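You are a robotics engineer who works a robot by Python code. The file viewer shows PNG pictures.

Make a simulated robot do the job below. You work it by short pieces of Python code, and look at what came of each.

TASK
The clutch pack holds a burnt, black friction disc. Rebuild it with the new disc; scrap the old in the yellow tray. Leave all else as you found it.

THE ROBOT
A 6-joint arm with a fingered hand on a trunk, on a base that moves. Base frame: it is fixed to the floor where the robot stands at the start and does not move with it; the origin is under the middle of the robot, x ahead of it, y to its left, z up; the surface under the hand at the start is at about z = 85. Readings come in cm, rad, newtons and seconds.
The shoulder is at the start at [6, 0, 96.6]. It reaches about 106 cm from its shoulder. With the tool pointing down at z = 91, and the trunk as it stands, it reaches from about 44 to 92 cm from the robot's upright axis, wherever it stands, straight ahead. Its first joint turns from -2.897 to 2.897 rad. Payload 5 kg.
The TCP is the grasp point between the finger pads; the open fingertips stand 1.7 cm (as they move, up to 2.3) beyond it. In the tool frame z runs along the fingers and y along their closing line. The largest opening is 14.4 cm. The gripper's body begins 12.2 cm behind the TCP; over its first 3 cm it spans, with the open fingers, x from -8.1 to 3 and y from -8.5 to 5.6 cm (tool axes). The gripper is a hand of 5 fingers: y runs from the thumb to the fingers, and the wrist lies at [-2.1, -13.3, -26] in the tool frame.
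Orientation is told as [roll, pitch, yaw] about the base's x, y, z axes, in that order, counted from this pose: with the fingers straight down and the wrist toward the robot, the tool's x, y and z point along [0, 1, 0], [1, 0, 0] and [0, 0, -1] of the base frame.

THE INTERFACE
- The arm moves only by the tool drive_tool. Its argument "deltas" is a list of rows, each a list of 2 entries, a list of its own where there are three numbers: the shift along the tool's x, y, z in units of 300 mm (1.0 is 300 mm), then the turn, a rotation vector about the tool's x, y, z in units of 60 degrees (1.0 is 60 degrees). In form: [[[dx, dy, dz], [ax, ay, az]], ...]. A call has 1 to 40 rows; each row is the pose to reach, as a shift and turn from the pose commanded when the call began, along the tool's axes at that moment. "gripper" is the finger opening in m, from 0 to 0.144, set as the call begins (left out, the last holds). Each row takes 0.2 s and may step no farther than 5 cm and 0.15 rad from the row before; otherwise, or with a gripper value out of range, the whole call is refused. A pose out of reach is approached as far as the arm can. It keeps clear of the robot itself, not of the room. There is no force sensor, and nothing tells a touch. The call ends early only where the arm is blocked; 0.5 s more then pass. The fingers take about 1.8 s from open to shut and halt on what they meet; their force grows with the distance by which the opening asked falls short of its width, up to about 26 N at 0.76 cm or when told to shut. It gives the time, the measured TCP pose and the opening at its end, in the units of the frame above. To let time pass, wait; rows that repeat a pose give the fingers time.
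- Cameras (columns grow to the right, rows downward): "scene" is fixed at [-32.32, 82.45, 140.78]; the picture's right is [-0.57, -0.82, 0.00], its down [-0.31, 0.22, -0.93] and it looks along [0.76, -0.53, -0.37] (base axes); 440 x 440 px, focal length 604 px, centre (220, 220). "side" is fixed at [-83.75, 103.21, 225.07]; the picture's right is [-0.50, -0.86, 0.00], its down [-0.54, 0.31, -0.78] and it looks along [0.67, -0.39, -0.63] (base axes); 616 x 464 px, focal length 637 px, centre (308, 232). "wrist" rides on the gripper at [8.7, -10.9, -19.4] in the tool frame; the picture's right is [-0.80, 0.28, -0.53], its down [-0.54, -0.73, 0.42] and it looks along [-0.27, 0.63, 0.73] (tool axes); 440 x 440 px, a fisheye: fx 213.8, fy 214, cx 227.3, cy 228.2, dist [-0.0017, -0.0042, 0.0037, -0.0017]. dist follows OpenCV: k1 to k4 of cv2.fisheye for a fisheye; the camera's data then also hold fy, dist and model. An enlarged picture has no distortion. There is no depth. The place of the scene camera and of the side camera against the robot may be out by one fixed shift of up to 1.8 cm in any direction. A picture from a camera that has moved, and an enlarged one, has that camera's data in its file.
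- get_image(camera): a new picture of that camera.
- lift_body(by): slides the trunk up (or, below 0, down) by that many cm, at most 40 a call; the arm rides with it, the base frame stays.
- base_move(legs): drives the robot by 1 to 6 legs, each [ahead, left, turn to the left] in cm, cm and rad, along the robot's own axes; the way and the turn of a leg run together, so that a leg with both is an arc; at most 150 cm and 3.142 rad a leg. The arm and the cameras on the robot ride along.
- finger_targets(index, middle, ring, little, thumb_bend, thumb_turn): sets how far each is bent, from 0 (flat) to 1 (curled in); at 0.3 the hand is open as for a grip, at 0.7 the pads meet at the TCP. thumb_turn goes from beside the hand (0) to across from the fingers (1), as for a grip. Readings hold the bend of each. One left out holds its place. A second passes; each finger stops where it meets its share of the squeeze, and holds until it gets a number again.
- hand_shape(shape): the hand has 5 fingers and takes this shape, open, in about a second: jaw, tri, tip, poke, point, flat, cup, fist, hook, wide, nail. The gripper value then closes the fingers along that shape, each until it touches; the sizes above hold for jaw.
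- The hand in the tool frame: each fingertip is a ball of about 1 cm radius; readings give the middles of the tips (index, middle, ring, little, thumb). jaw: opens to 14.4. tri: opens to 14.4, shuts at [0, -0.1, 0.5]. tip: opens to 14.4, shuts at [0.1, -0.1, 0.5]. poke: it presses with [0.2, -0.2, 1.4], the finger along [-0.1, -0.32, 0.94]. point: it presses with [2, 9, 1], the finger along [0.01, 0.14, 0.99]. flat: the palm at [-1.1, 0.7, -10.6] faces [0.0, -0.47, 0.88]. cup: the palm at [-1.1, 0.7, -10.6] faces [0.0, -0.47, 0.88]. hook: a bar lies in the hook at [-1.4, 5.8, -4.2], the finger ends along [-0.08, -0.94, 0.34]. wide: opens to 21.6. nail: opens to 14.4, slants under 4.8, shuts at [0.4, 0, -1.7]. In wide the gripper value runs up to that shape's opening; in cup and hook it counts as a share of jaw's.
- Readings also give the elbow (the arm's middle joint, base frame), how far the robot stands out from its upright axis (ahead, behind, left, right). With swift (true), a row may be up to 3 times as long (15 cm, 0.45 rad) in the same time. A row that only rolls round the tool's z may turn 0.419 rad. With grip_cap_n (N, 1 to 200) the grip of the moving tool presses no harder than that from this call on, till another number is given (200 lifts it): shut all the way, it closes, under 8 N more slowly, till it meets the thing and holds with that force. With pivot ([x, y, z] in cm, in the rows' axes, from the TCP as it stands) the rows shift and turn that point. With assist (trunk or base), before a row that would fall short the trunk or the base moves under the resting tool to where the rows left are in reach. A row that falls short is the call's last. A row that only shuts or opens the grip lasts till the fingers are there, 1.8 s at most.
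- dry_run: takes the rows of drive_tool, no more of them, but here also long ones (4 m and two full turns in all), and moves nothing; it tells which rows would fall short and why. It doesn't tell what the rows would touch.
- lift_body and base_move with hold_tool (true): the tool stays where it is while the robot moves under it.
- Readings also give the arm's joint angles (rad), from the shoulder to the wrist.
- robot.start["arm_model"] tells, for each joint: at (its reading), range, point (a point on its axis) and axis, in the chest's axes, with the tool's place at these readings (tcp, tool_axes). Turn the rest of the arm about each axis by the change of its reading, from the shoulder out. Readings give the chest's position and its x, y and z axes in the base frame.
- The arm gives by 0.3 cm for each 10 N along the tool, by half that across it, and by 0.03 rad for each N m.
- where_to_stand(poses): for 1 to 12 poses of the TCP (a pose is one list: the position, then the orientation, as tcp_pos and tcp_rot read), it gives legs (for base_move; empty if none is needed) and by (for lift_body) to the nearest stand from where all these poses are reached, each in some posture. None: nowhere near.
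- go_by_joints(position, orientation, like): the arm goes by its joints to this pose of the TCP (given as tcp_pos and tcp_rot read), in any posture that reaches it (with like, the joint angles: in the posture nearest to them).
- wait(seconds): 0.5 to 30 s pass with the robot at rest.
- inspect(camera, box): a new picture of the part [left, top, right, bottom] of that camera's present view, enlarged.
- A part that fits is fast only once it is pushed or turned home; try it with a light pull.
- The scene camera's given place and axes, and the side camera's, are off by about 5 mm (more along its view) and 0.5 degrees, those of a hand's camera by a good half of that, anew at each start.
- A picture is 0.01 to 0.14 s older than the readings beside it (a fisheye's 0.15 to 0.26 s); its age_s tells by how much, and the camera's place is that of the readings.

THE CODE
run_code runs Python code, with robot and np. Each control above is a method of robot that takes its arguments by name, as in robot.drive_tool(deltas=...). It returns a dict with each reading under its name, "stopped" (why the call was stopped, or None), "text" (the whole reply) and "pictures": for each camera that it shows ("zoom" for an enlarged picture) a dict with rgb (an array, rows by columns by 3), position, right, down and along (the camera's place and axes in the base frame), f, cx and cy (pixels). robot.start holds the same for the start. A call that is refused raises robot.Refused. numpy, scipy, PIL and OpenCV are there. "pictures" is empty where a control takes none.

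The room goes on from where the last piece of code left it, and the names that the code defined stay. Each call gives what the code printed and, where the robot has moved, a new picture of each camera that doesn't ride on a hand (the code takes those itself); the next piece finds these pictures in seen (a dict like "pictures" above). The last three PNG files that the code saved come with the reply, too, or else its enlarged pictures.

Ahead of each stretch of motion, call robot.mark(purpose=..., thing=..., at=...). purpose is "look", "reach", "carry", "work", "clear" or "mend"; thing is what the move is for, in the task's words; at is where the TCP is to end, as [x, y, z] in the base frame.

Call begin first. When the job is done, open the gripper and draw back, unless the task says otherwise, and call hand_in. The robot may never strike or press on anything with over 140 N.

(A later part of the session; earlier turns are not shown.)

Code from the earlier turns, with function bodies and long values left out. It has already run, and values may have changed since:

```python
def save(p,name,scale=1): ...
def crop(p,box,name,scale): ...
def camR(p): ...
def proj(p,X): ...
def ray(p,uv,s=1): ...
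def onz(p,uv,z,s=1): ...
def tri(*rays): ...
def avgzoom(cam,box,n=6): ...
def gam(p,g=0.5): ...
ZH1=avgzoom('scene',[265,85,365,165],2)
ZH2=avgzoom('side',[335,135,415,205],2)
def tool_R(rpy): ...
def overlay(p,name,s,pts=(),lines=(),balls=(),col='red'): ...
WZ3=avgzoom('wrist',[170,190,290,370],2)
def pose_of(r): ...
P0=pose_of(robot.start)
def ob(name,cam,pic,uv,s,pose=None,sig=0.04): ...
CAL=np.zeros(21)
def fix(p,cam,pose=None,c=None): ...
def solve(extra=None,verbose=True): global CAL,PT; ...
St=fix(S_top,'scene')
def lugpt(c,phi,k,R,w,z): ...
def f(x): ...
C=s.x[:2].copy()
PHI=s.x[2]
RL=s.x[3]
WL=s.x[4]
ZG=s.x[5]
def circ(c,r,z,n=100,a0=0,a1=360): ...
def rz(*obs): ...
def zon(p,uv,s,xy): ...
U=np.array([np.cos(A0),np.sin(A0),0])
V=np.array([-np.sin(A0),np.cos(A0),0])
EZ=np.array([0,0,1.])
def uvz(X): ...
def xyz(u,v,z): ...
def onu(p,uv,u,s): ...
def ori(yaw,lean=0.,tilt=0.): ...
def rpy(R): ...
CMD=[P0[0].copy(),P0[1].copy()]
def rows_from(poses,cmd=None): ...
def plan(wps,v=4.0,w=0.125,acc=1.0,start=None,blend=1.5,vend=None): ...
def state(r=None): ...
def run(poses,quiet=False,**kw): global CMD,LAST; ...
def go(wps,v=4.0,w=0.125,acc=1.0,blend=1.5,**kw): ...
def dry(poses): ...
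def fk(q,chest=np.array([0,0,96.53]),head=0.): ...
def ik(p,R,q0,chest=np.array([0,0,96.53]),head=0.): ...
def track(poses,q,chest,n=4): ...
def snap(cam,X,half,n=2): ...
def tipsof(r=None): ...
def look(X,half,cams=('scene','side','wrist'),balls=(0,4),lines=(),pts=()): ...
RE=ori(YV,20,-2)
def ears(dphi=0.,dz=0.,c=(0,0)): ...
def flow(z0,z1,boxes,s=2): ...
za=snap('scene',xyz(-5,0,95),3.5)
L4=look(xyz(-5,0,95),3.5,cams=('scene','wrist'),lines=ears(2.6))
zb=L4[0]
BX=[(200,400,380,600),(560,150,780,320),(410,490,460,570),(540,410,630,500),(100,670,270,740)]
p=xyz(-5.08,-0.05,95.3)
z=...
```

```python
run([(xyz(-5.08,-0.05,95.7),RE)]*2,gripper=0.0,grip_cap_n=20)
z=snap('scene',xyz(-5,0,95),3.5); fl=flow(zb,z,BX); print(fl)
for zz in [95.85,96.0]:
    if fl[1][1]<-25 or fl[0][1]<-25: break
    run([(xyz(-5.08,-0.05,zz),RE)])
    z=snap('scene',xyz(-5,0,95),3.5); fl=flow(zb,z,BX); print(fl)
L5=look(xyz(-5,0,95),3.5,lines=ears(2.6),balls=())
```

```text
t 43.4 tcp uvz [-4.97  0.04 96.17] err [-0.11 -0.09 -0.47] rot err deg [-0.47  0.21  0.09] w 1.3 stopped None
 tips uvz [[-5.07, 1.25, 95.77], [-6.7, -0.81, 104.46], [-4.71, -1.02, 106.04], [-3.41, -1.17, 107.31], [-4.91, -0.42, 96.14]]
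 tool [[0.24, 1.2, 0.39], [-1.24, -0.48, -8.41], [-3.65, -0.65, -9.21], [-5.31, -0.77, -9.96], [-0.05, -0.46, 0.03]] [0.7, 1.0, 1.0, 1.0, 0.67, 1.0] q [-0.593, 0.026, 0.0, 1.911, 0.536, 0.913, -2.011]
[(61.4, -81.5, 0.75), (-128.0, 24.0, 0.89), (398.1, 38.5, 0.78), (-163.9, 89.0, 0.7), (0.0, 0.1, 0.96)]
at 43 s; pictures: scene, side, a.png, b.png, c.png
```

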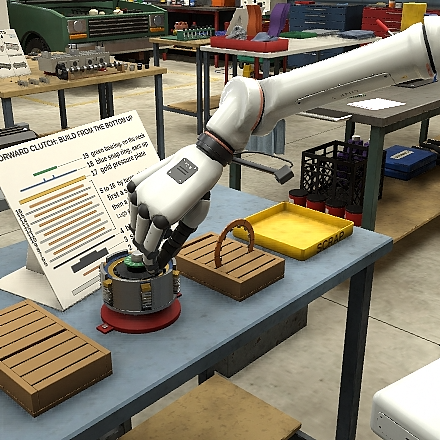

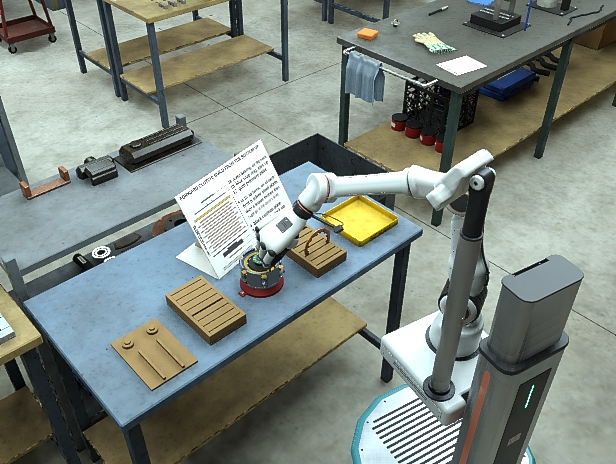

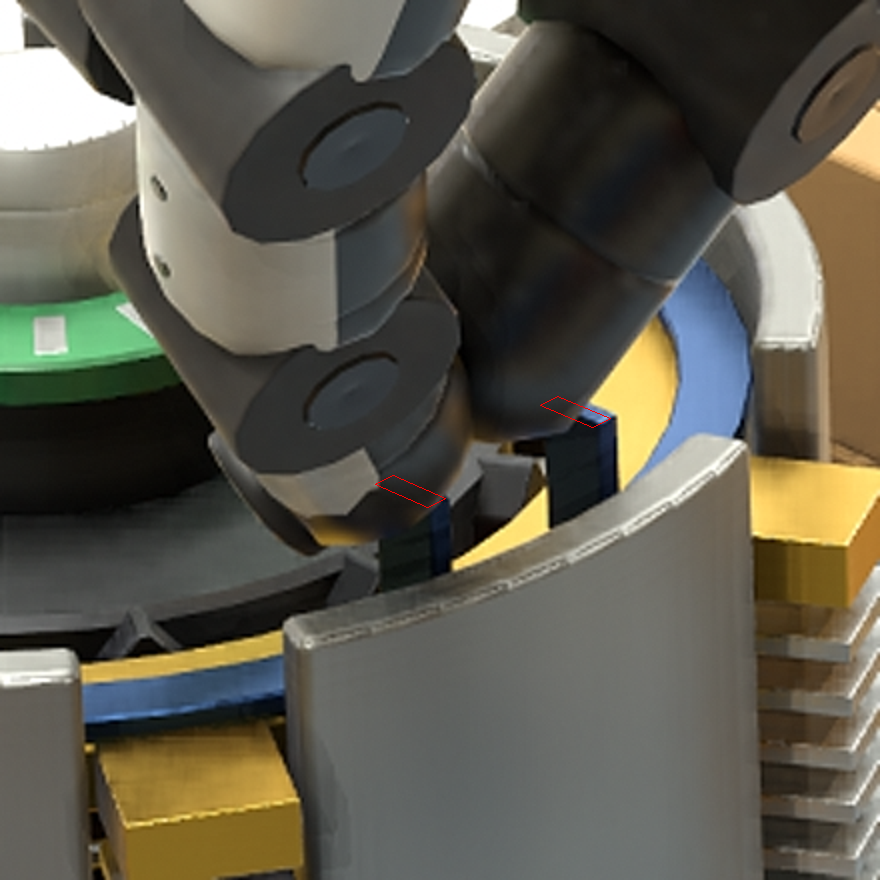

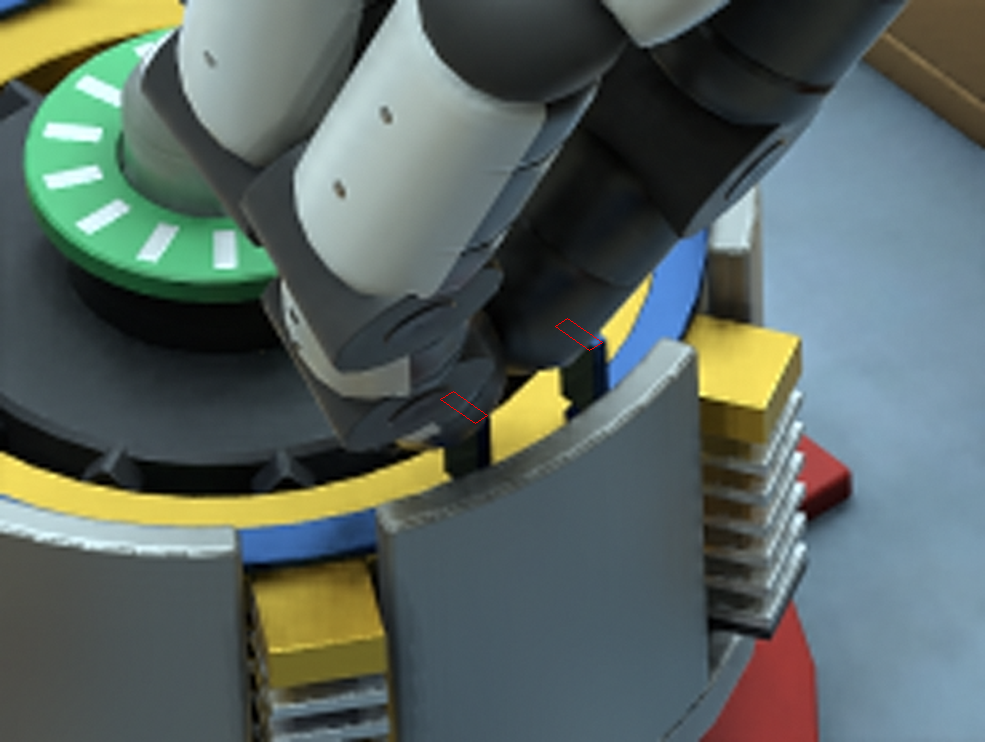

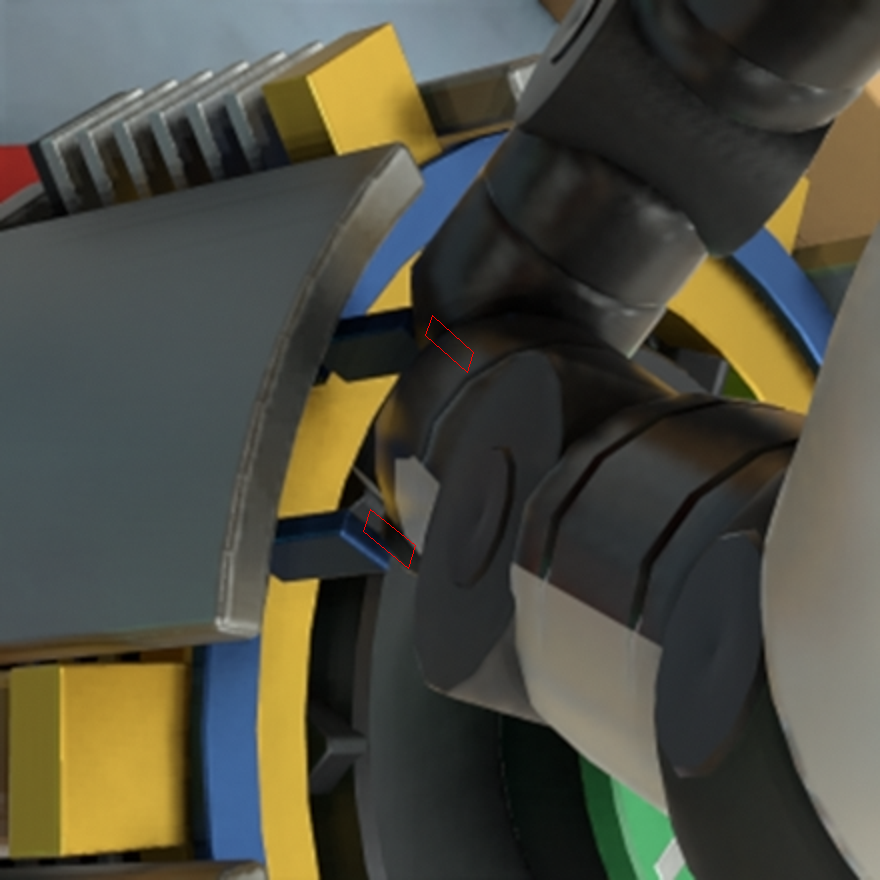

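```python
robot.mark(purpose='mend',thing='blue snap ring: ease off after the slip',at=list(xyz(-4.9,-0.1,97.2)))
run([(xyz(-5.0,-0.05,96.5),RE),(xyz(-4.9,-0.1,97.2),RE)],gripper=0.028,grip_cap_n=7)
for nm,uv in [('ring outer R',(823,315)),('ring outer L',(89,335)),('ring inner R',(785,305)),('ring inner L',(127,345))]:
    o,d=ray(St,uv,2.2); n=np.cross(d,EZ); n/=np.linalg.norm(n); print(nm,(np.r_[C,0]-o)@n)
def crop2(p,box,name,scale,g=1.0):
    crop(gam(p,g),box,name,scale)
zA=snap('scene',xyz(-5.2,3,93.7),1.6,n=6); save(gam(zA,0.6),'a.png',2)
zB=snap('scene',xyz(0,6,93.7),1.6,n=6); save(gam(zB,0.6),'b.png',2)
zC=snap('wrist',xyz(-5.4,-0.6,94),2.4,n=6); save(gam(zC,0.6),'c.png',2)
```

```text
t 44.3 tcp uvz [-4.9  -0.26 97.26] err [ 0.    0.16 -0.06] rot err deg [-0.18 -0.02 -0.04] w 2.94 stopped None
 tips uvz [[-4.72, 2.28, 96.74], [-6.06, -1.08, 103.9], [-4.21, -1.55, 105.86], [-2.92, -1.65, 107.22], [-4.76, -3.02, 96.72]]
 tool [[0.01, 2.51, 0.65], [-1.18, -0.57, -6.66], [-3.59, -0.99, -7.89], [-5.26, -1.06, -8.73], [0.06, -2.78, 0.45]] [0.61, 0.93, 0.95, 0.96, 0.61, 1.0] q [-0.592, 0.023, 0.0, 1.883, 0.497, 0.944, -1.986]
ring outer R -5.76217076054581
ring outer L 5.763575040599119
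ring inner R -5.163412289207392
ring inner L 5.19128653311329
at 44 s; pictures: scene, side, a.png, b.png, c.png
```

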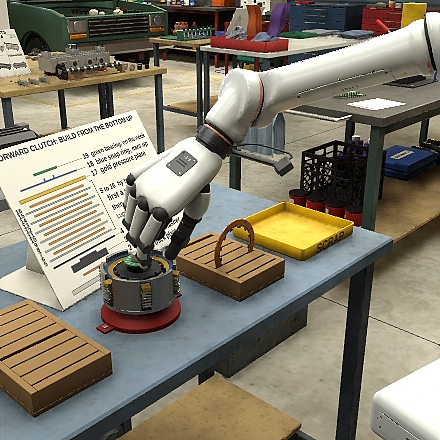

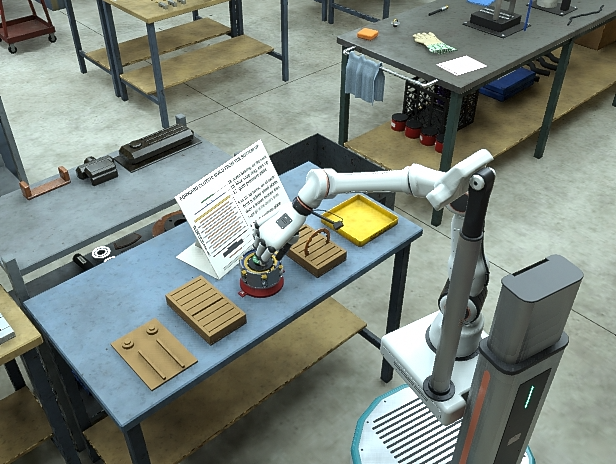

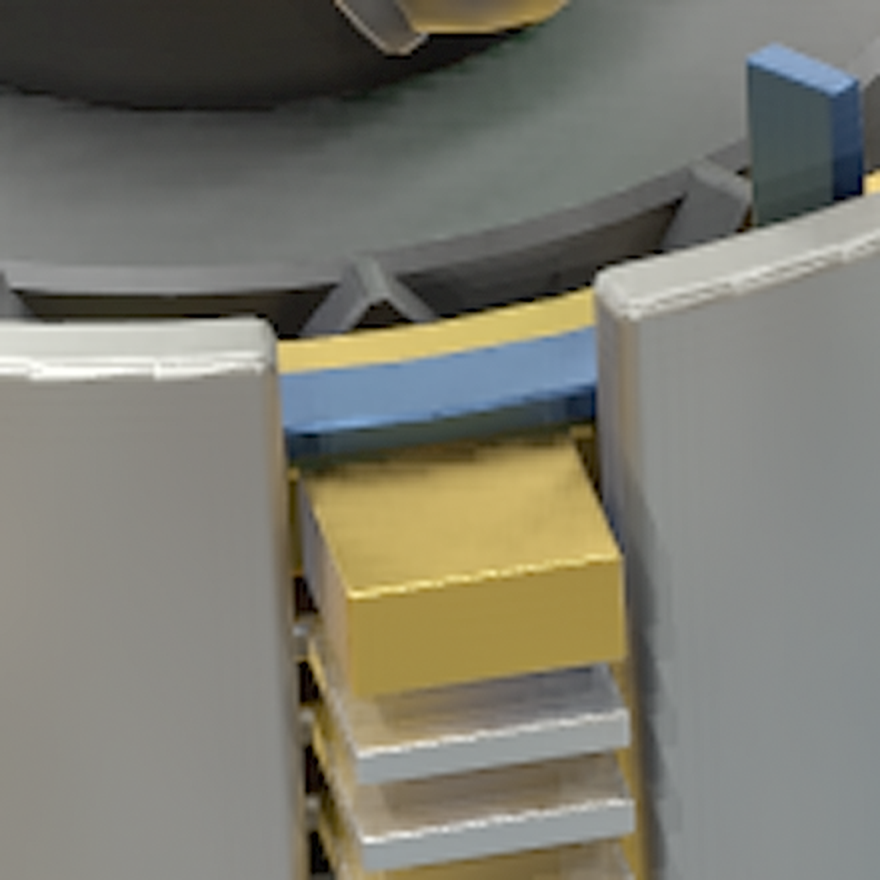

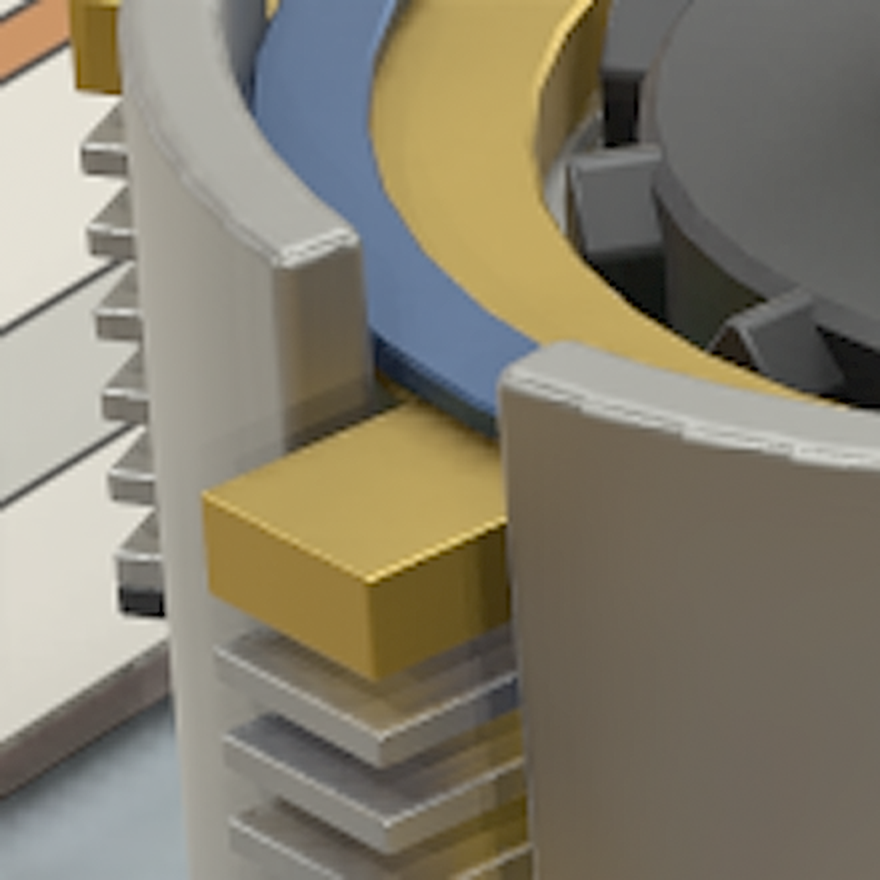

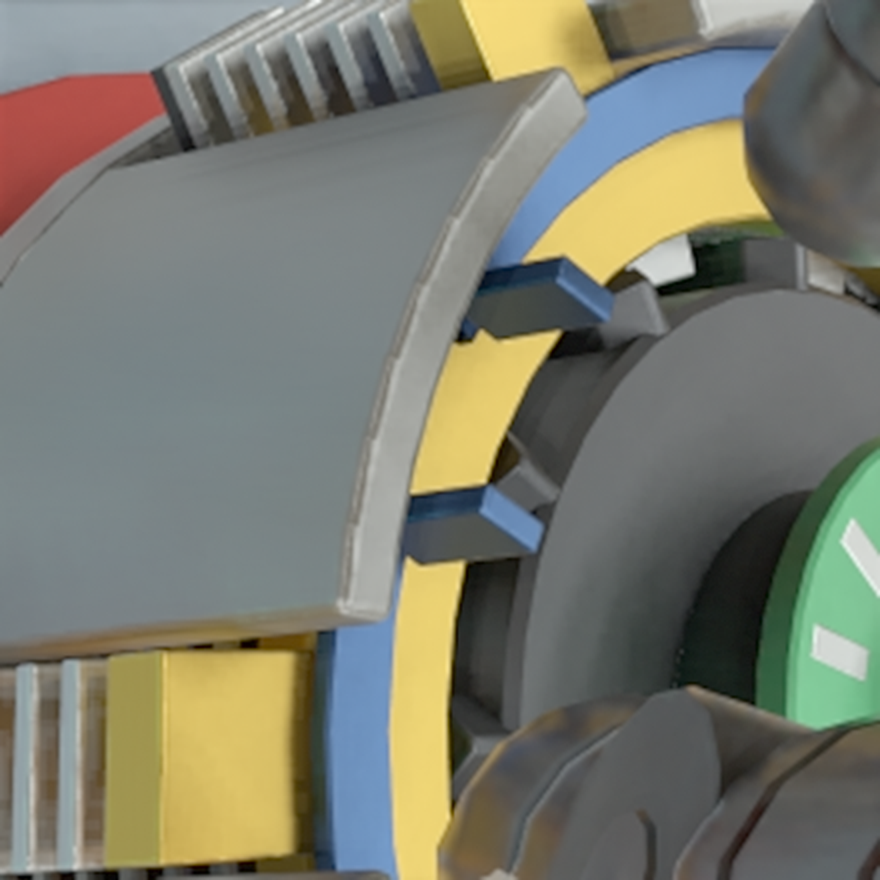

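```python
A=fix(ZH1,'scene'); B=fix(ZH2,'side')
def intool(X,pose=P0): return pose[1].T@(X-pose[0])
for n,a,b,c in [('ix ball',(127,553),(233,385),(455,129)),('ix DIP',(115,482),(217,345),(452,104)),('ix PIP',(143,342),(238,268),(509,58)),('th ball',(648,705),(560,643),(275,718)),('th IP',(583,567),(514,553),(301,641)),('th MCP',(531,342),(478,402),(433,500))]:
    W=fix(WZ3,'wrist',P0,np.r_[CAL[:15],-0.16,0.45,0.12,np.radians([-0.31,-0.09,0.08])])
    X,e=tri(ray(A,a,2),ray(B,b,1.6),ray(W,c,2)); print(n,intool(X),e)
print(robot.start['fingertips'])
```

```text
ix ball [0.84 8.15 0.47] [0.01 0.02 0.02]
ix DIP [ 2.01  7.24 -1.63] [0.05 0.25 0.24]
ix PIP [ 2.27  6.13 -5.17] [0.05 0.2  0.17]
th ball [ 0.08 -8.35  0.35] [0.01 0.05 0.06]
th IP [ 1.4  -7.45 -2.74] [0.03 0.1  0.08]
th MCP [ 2.01 -5.92 -7.34] [0.1  0.1  0.18]
[[0.86, 8.12, 0.55], [-1.61, 8.26, 0.57], [-3.9, 8.29, -0.06], [-6.15, 8.07, -2.55], [0.0, -8.29, 0.35]]
at 44 s; pictures: none, as the robot has not moved
```

```python
RG3=ori(PHI+1.3,0,-0.7); OFF3=np.array([-0.185,0.08,0.46])
def tcp_for(X,R,off): return np.array(X)-R@off
robot.mark(purpose='reach',thing='gold pressure plate with the snap ring, by its lugs',at=list(tcp_for(xyz(0,0,93.35),RG3,OFF3)))
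go([(xyz(-4,0,100),ori(90,16,-2)),(tcp_for(xyz(0,0,101),RG3,OFF3),RG3)],blend=1.0,quiet=True)
LAST=robot.hand_shape(shape='wide')
go([(tcp_for(xyz(0,0,95.3),RG3,OFF3),RG3,2.0)],acc=0.6,gripper=0.153)
def lugs(c,phi,z,ks=range(6)):
    return [np.array([lugpt(c,phi,k,5.7,-WL/2,z),lugpt(c,phi,k,RL,-WL/2,z),lugpt(c,phi,k,RL,WL/2,z),lugpt(c,phi,k,5.7,WL/2,z)]) for k in ks]
G1=look(xyz(0,0,94.5),10.5,lines=lugs(C,PHI,ZG),balls=(0,1,4))
```

```text
t 50.1 tcp uvz [-0.09  0.22 96.01] err [-0.08 -0.1  -0.25] rot err deg [-0.21 -0.21  0.14] w 15.37 stopped None
 tips uvz [[6.67, 5.45, 95.99], [8.07, 3.31, 95.82], [9.41, 1.38, 96.28], [9.71, -0.87, 98.69], [-7.74, -4.46, 96.02]]
 tool [[0.96, 8.5, 0.12], [-1.6, 8.58, 0.28], [-3.94, 8.73, -0.19], [-6.01, 7.84, -2.62], [-0.02, -8.96, -0.11]] [0.29, 0.29, 0.28, 0.3, 0.37, 0.97] q [-0.695, 0.106, 0.0, 1.789, -0.087, 0.682, -0.304]
at 50 s; pictures: scene, side, a.png, b.png, c.png
```

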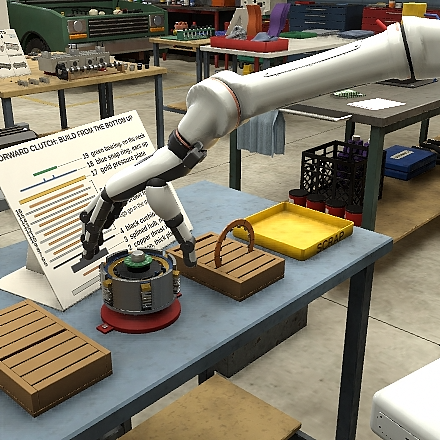

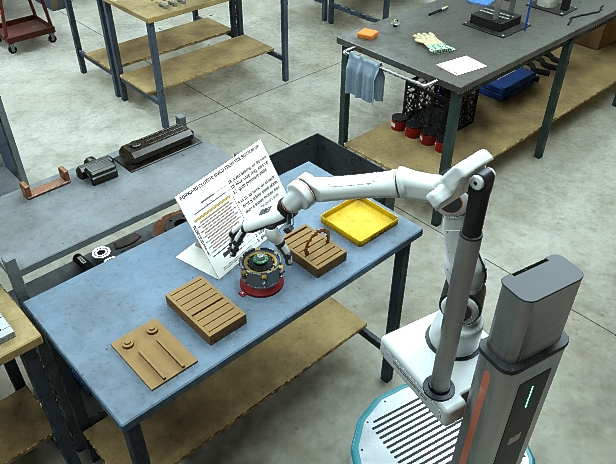

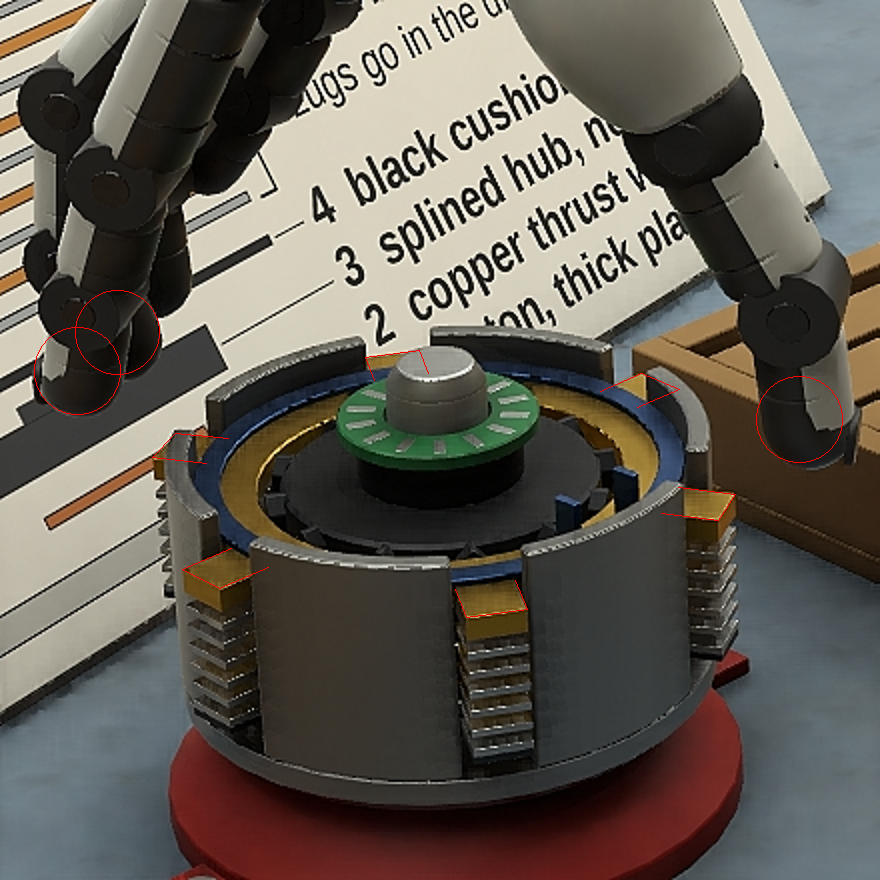

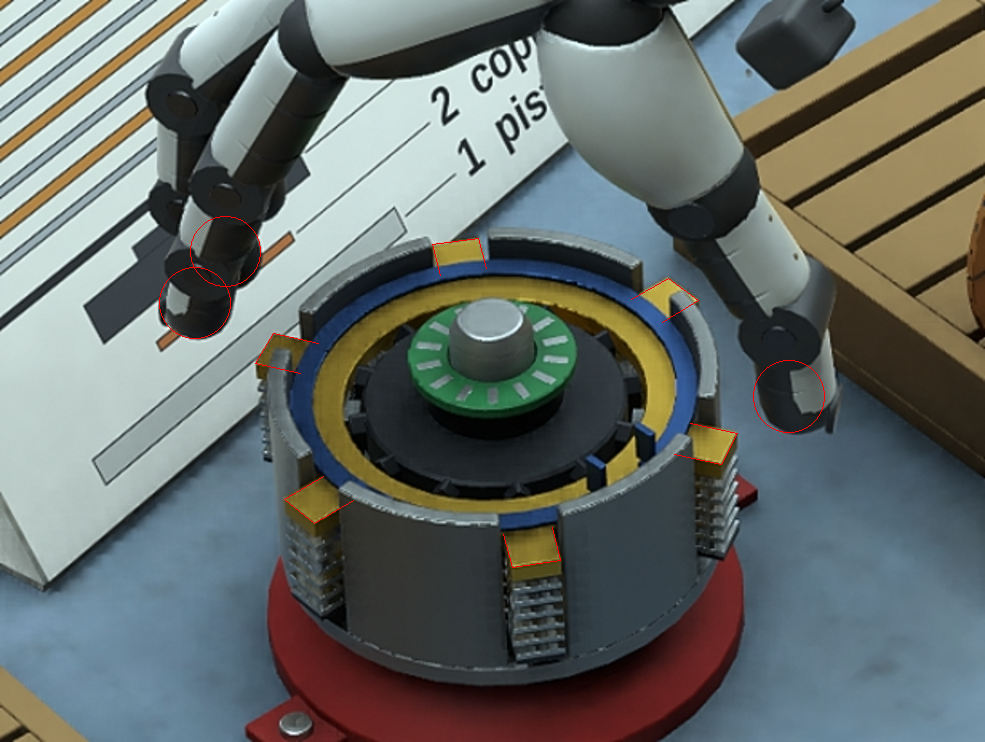

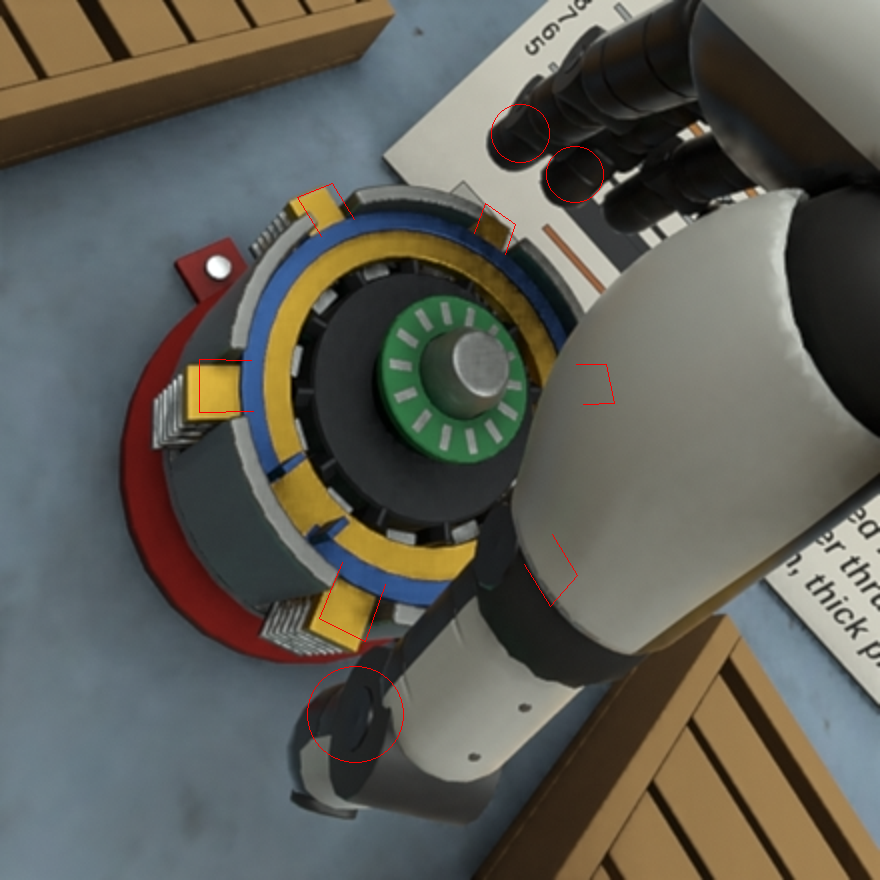

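```python
PG=CMD[0].copy(); PG[2]=93.40; PG+=0.04*U-0.06*V
go([(PG,RG3,1.0)],acc=0.5,quiet=True)
run([(PG,RG3)]*3,gripper=0.133,grip_cap_n=200)
def two(X0,X1,half=2.6,lines=(),balls=(0,1,4)):
    T=tipsof(); out=[]
    for X,nm in [(X0,'a'),(X1,'b')]:
        z=snap('scene',X,half); overlay(z,nm+'.png',2,balls=[(T[i],1) for i in balls],lines=lines); out.append(z)
    return out
XF=lugpt(C,PHI,0,7.3,0,93); XC=lugpt(C,PHI,3,7.3,0,93)
G2=two(XF,XC)
z=snap('wrist',xyz(0,0,93),10); save(z,'c.png',2)
```

```text
t 53.1 tcp uvz [ 0.01  0.11 93.73] err [-0.14 -0.06 -0.33] rot err deg [-0.3  -0.06  0.14] w 13.55 stopped None
 tips uvz [[5.99, 5.0, 93.22], [7.17, 2.48, 93.18], [8.26, 0.48, 93.88], [9.18, -1.36, 95.96], [-6.72, -3.93, 93.23]]
 tool [[1.07, 7.64, 0.62], [-1.7, 7.34, 0.64], [-3.97, 7.25, -0.07], [-6.01, 7.11, -2.16], [0.04, -7.85, 0.39]] [0.32, 0.34, 0.35, 0.37, 0.32, 0.98] q [-0.691, 0.124, 0.0, 1.826, -0.058, 0.62, -0.3]
at 53 s; pictures: scene, side, a.png, b.png, c.png
```

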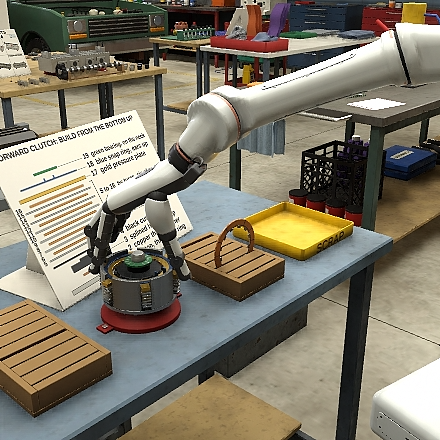

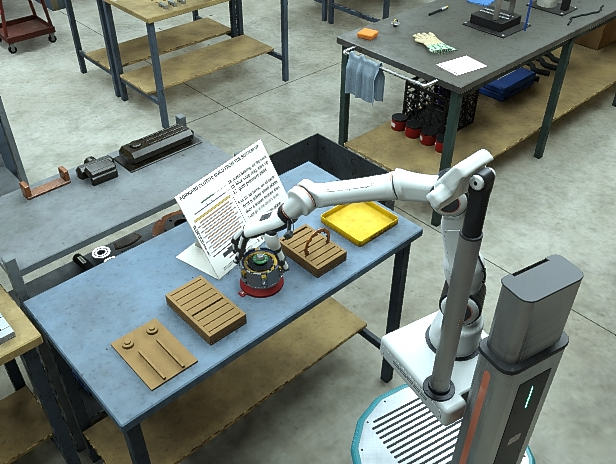

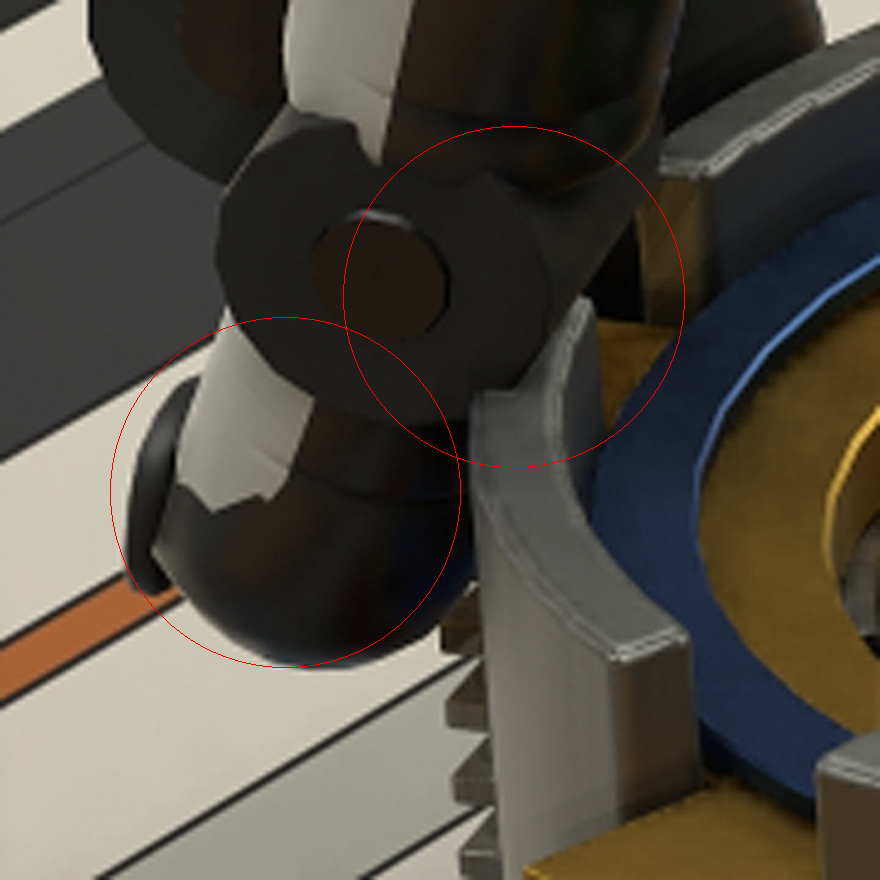

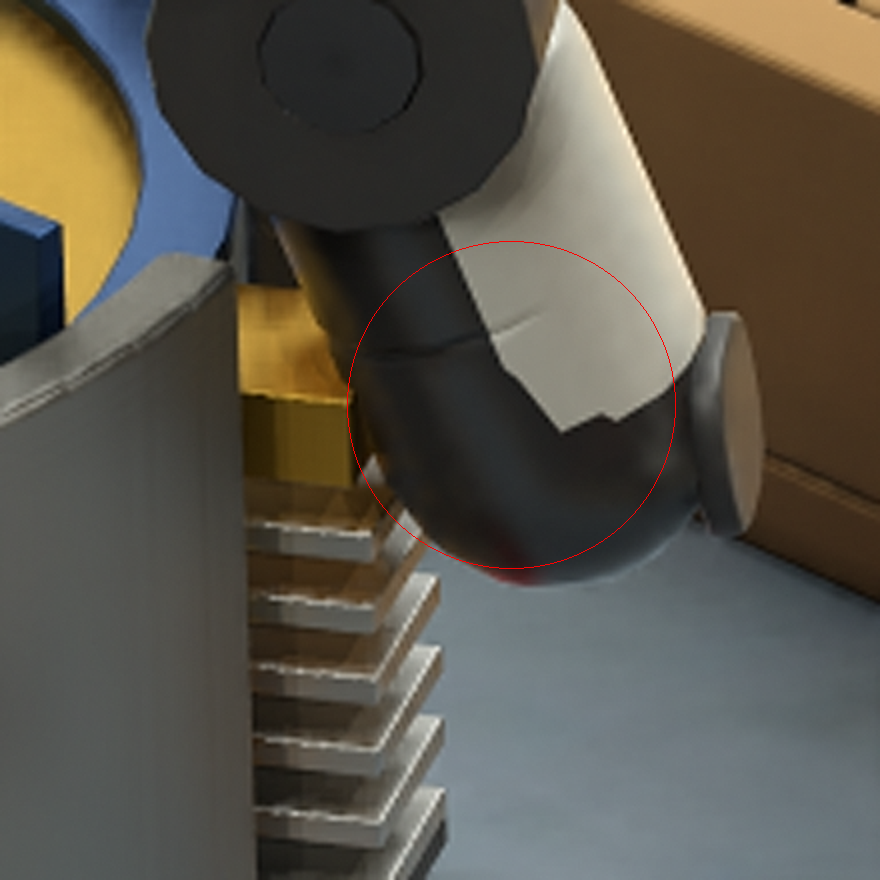

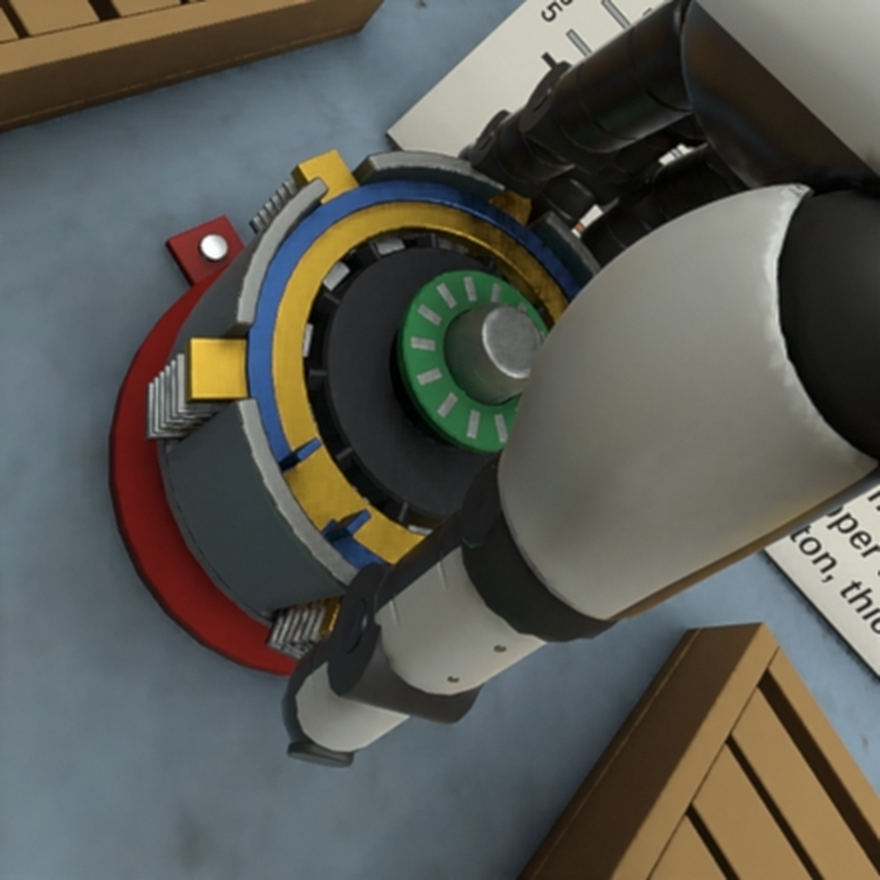

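```python
robot.mark(purpose='work',thing='gold pressure plate with the snap ring: ease it up',at=list(PG+1.0*EZ))
zb=snap('scene',xyz(-4,0,94),5); save(zb,'a.png',2)
def bx(z,X,h,s=2):
    c=proj(z,X)[0]*s; return (c[0]-h,c[1]-h,c[0]+h,c[1]+h)
BG=[bx(zb,lugpt(C,PHI,2,RL,0,93.5),40),bx(zb,xyz(-5.2,0.63,94.9),30),bx(zb,lugpt(C,PHI,3,8.3,0,93.6),60),bx(zb,lugpt(C,PHI,2,RL,0,92.0),40)]
print('px per cm up',(proj(zb,xyz(-5,2,93))-proj(zb,xyz(-5,2,94)))*2)
for dz in [0.3,0.55,0.8]:
    run([(PG+dz*EZ,RG3)])
    z=snap('scene',xyz(-4,0,94),5); fl=flow(zb,z,BG); print(dz,fl)
    if fl[1][1]<-8: break
save(z,'b.png',2)
```

```text
px per cm up [[ 3.7  78.18]]
t 53.8 tcp uvz [-0.01 -0.07 93.71] err [-0.12  0.12 -0.01] rot err deg [-0.2  -0.34  0.14] w 13.59 stopped None
 tips uvz [[6.04, 4.67, 93.12], [7.25, 2.43, 93.19], [8.24, 0.3, 93.82], [9.18, -1.53, 95.9], [-6.74, -4.11, 93.25]]
 tool [[0.9, 7.63, 0.66], [-1.64, 7.5, 0.58], [-3.97, 7.25, -0.07], [-6.01, 7.11, -2.16], [0.04, -7.85, 0.39]] [0.32, 0.34, 0.35, 0.37, 0.32, 0.97] q [-0.691, 0.122, 0.0, 1.826, -0.063, 0.627, -0.302]
0.3 [(-5.2, -0.1, 0.98), (-0.1, -0.0, 1.0), (-268.2, -94.8, 0.88), (-2.2, 0.0, 0.98)]
t 54.2 tcp uvz [-0.1   0.19 93.93] err [-0.03 -0.13  0.02] rot err deg [-0.08 -0.53  0.08] w 13.6 stopped None
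 tips uvz [[6.0, 5.02, 93.43], [7.16, 2.69, 93.38], [8.16, 0.57, 94.01], [9.1, -1.26, 96.09], [-6.76, -3.88, 93.55]]
 tool [[0.95, 7.72, 0.54], [-1.64, 7.5, 0.58], [-3.97, 7.25, -0.07], [-6.01, 7.11, -2.16], [-0.01, -7.81, 0.34]] [0.32, 0.34, 0.35, 0.37, 0.26, 0.97] q [-0.691, 0.124, 0.0, 1.82, -0.066, 0.635, -0.302]
0.55 [(-2.8, -0.1, 0.98), (-0.0, 0.0, 1.0), (0.0, -5.1, 0.96), (-1.7, -0.0, 0.98)]
t 54.6 tcp uvz [-0.03 -0.05 93.94] err [-0.1   0.11  0.26] rot err deg [ 0.04 -0.73  0.14] w 13.63 stopped None
 tips uvz [[6.02, 4.71, 93.38], [7.23, 2.44, 93.36], [8.23, 0.32, 93.99], [9.17, -1.51, 96.07], [-6.7, -4.12, 93.59]]
 tool [[0.93, 7.64, 0.57], [-1.64, 7.5, 0.58], [-3.97, 7.25, -0.07], [-6.01, 7.11, -2.16], [-0.01, -7.81, 0.34]] [0.32, 0.34, 0.35, 0.37, 0.26, 0.97] q [-0.691, 0.124, 0.0, 1.815, -0.072, 0.648, -0.302]
0.8 [(-9.7, 0.1, 0.96), (-0.1, 0.2, 0.99), (-3.5, -16.4, 0.98), (-1.3, 0.0, 0.98)]
at 55 s; pictures: scene, side, a.png, b.png
```

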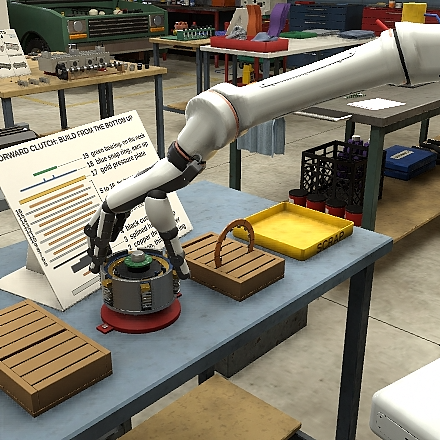

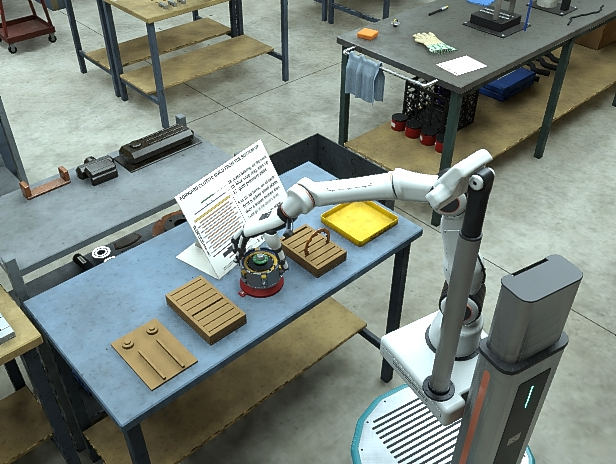

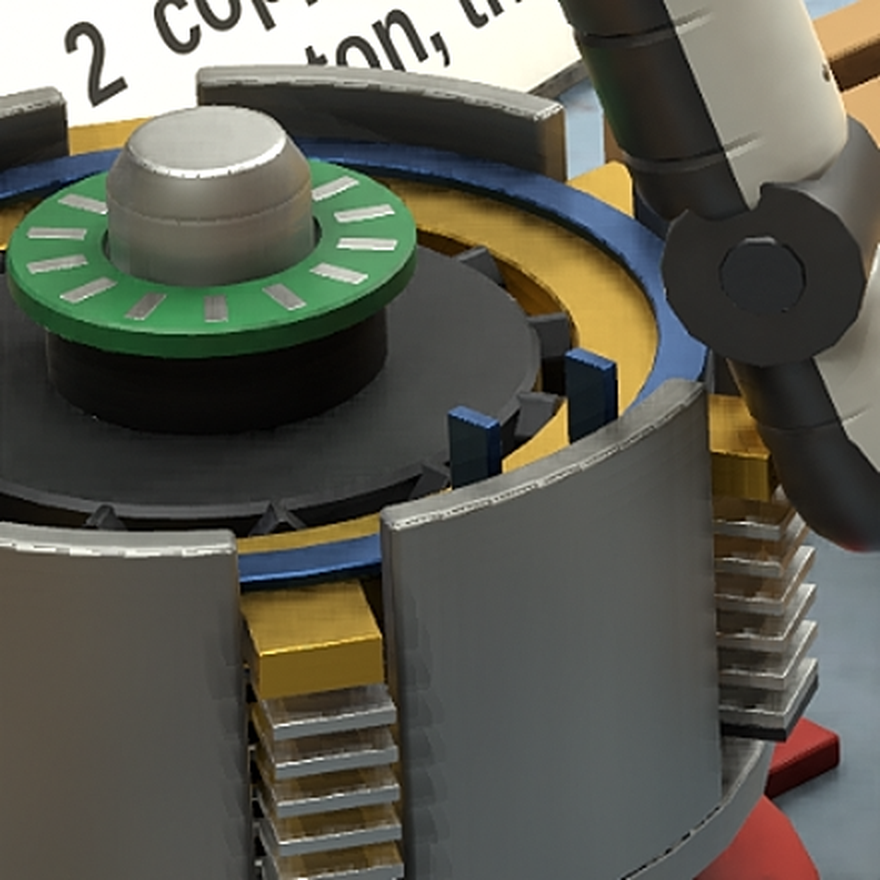

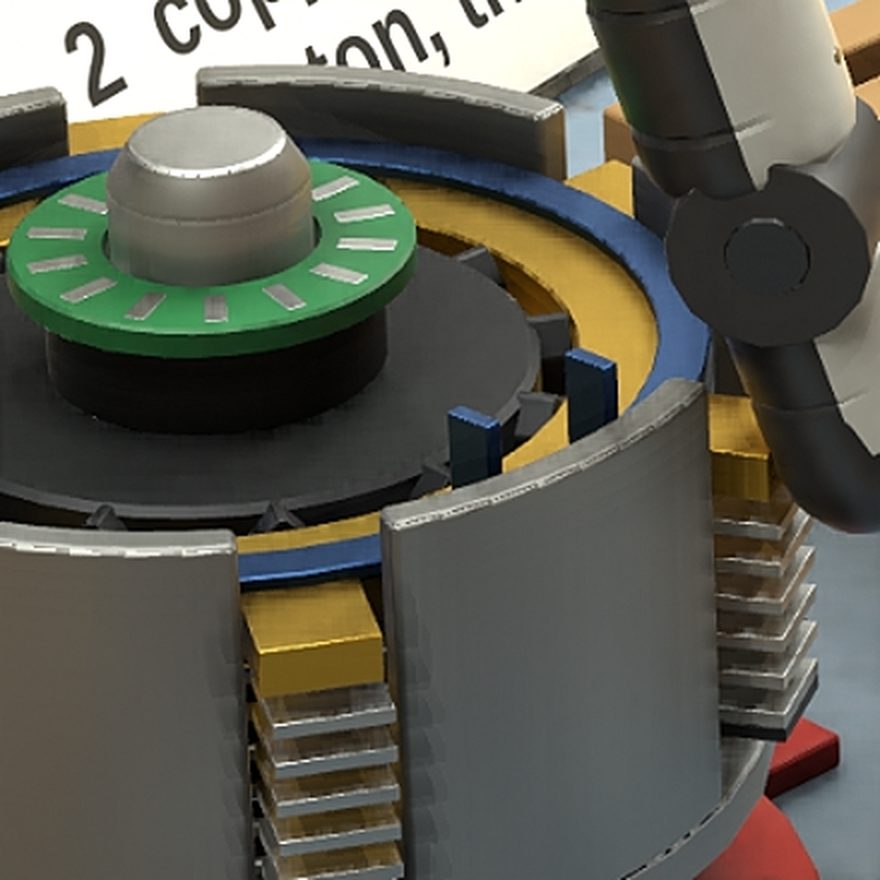

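```python
run([(PG+0.6*EZ,RG3)]*2,gripper=0.127)
zb2=snap('scene',xyz(-4,0,94),5); save(zb2,'a.png',2)
BG=[bx(zb,lugpt(C,PHI,2,RL,0.5,93.2),30),bx(zb,xyz(-5.2,0.63,94.9),30),(690,200,840,350),(400,140,520,210)]
for dz in [0.85,1.1,1.3]:
    run([(PG+dz*EZ,RG3)])
    z=snap('scene',xyz(-4,0,94),5); fl=flow(zb2,z,BG); print(dz,fl)
    if fl[1][1]<-8 or fl[2][1]<-16: break
save(z,'b.png',2)
```

```text
t 55.5 tcp uvz [-0.22 -0.05 93.99] err [0.09 0.1  0.01] rot err deg [ 0.04 -0.73  0.14] w 13.26 stopped None
 tips uvz [[5.57, 4.54, 93.35], [6.91, 2.43, 93.37], [7.97, 0.33, 93.93], [9.0, -1.45, 96.11], [-6.65, -3.98, 93.5]]
 tool [[0.91, 7.33, 0.65], [-1.59, 7.38, 0.62], [-3.93, 7.2, 0.04], [-5.97, 7.16, -2.15], [-0.02, -7.53, 0.48]] [0.34, 0.35, 0.36, 0.37, 0.33, 0.98] q [-0.691, 0.124, 0.0, 1.817, -0.072, 0.646, -0.3]
t 56.2 tcp uvz [-0.29 -0.06 93.97] err [0.16 0.11 0.28] rot err deg [ 0.32 -0.96  0.09] w 13.36 stopped None
 tips uvz [[5.6, 4.61, 93.35], [6.87, 2.42, 93.31], [7.91, 0.33, 93.88], [8.95, -1.43, 96.06], [-6.71, -3.99, 93.53]]
 tool [[0.92, 7.46, 0.59], [-1.61, 7.4, 0.62], [-3.93, 7.2, 0.04], [-5.97, 7.16, -2.15], [-0.02, -7.53, 0.48]] [0.34, 0.34, 0.36, 0.37, 0.32, 0.98] q [-0.693, 0.122, 0.0, 1.815, -0.079, 0.654, -0.3]
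0.85 [(0.0, -0.1, 0.98), (-0.0, 0.0, 1.0), (2.5, -0.8, 0.92), (0.1, 0.1, 0.99)]
t 56.9 tcp uvz [-0.24  0.01 94.09] err [0.11 0.04 0.41] rot err deg [ 0.55 -1.23  0.14] w 12.92 stopped None
 tips uvz [[5.51, 4.55, 93.4], [6.76, 2.44, 93.41], [7.8, 0.34, 93.99], [8.84, -1.46, 96.14], [-6.67, -3.92, 93.69]]
 tool [[0.89, 7.28, 0.61], [-1.57, 7.25, 0.6], [-3.9, 7.04, 0.01], [-5.97, 6.97, -2.14], [-0.02, -7.53, 0.48]] [0.35, 0.35, 0.37, 0.38, 0.33, 0.98] q [-0.693, 0.126, 0.0, 1.805, -0.084, 0.667, -0.302]
1.1 [(-0.1, -1.2, 0.95), (0.0, 0.0, 1.0), (6.8, -16.4, 0.59), (0.3, -0.1, 0.99)]
at 57 s; pictures: scene, side, a.png, b.png
```

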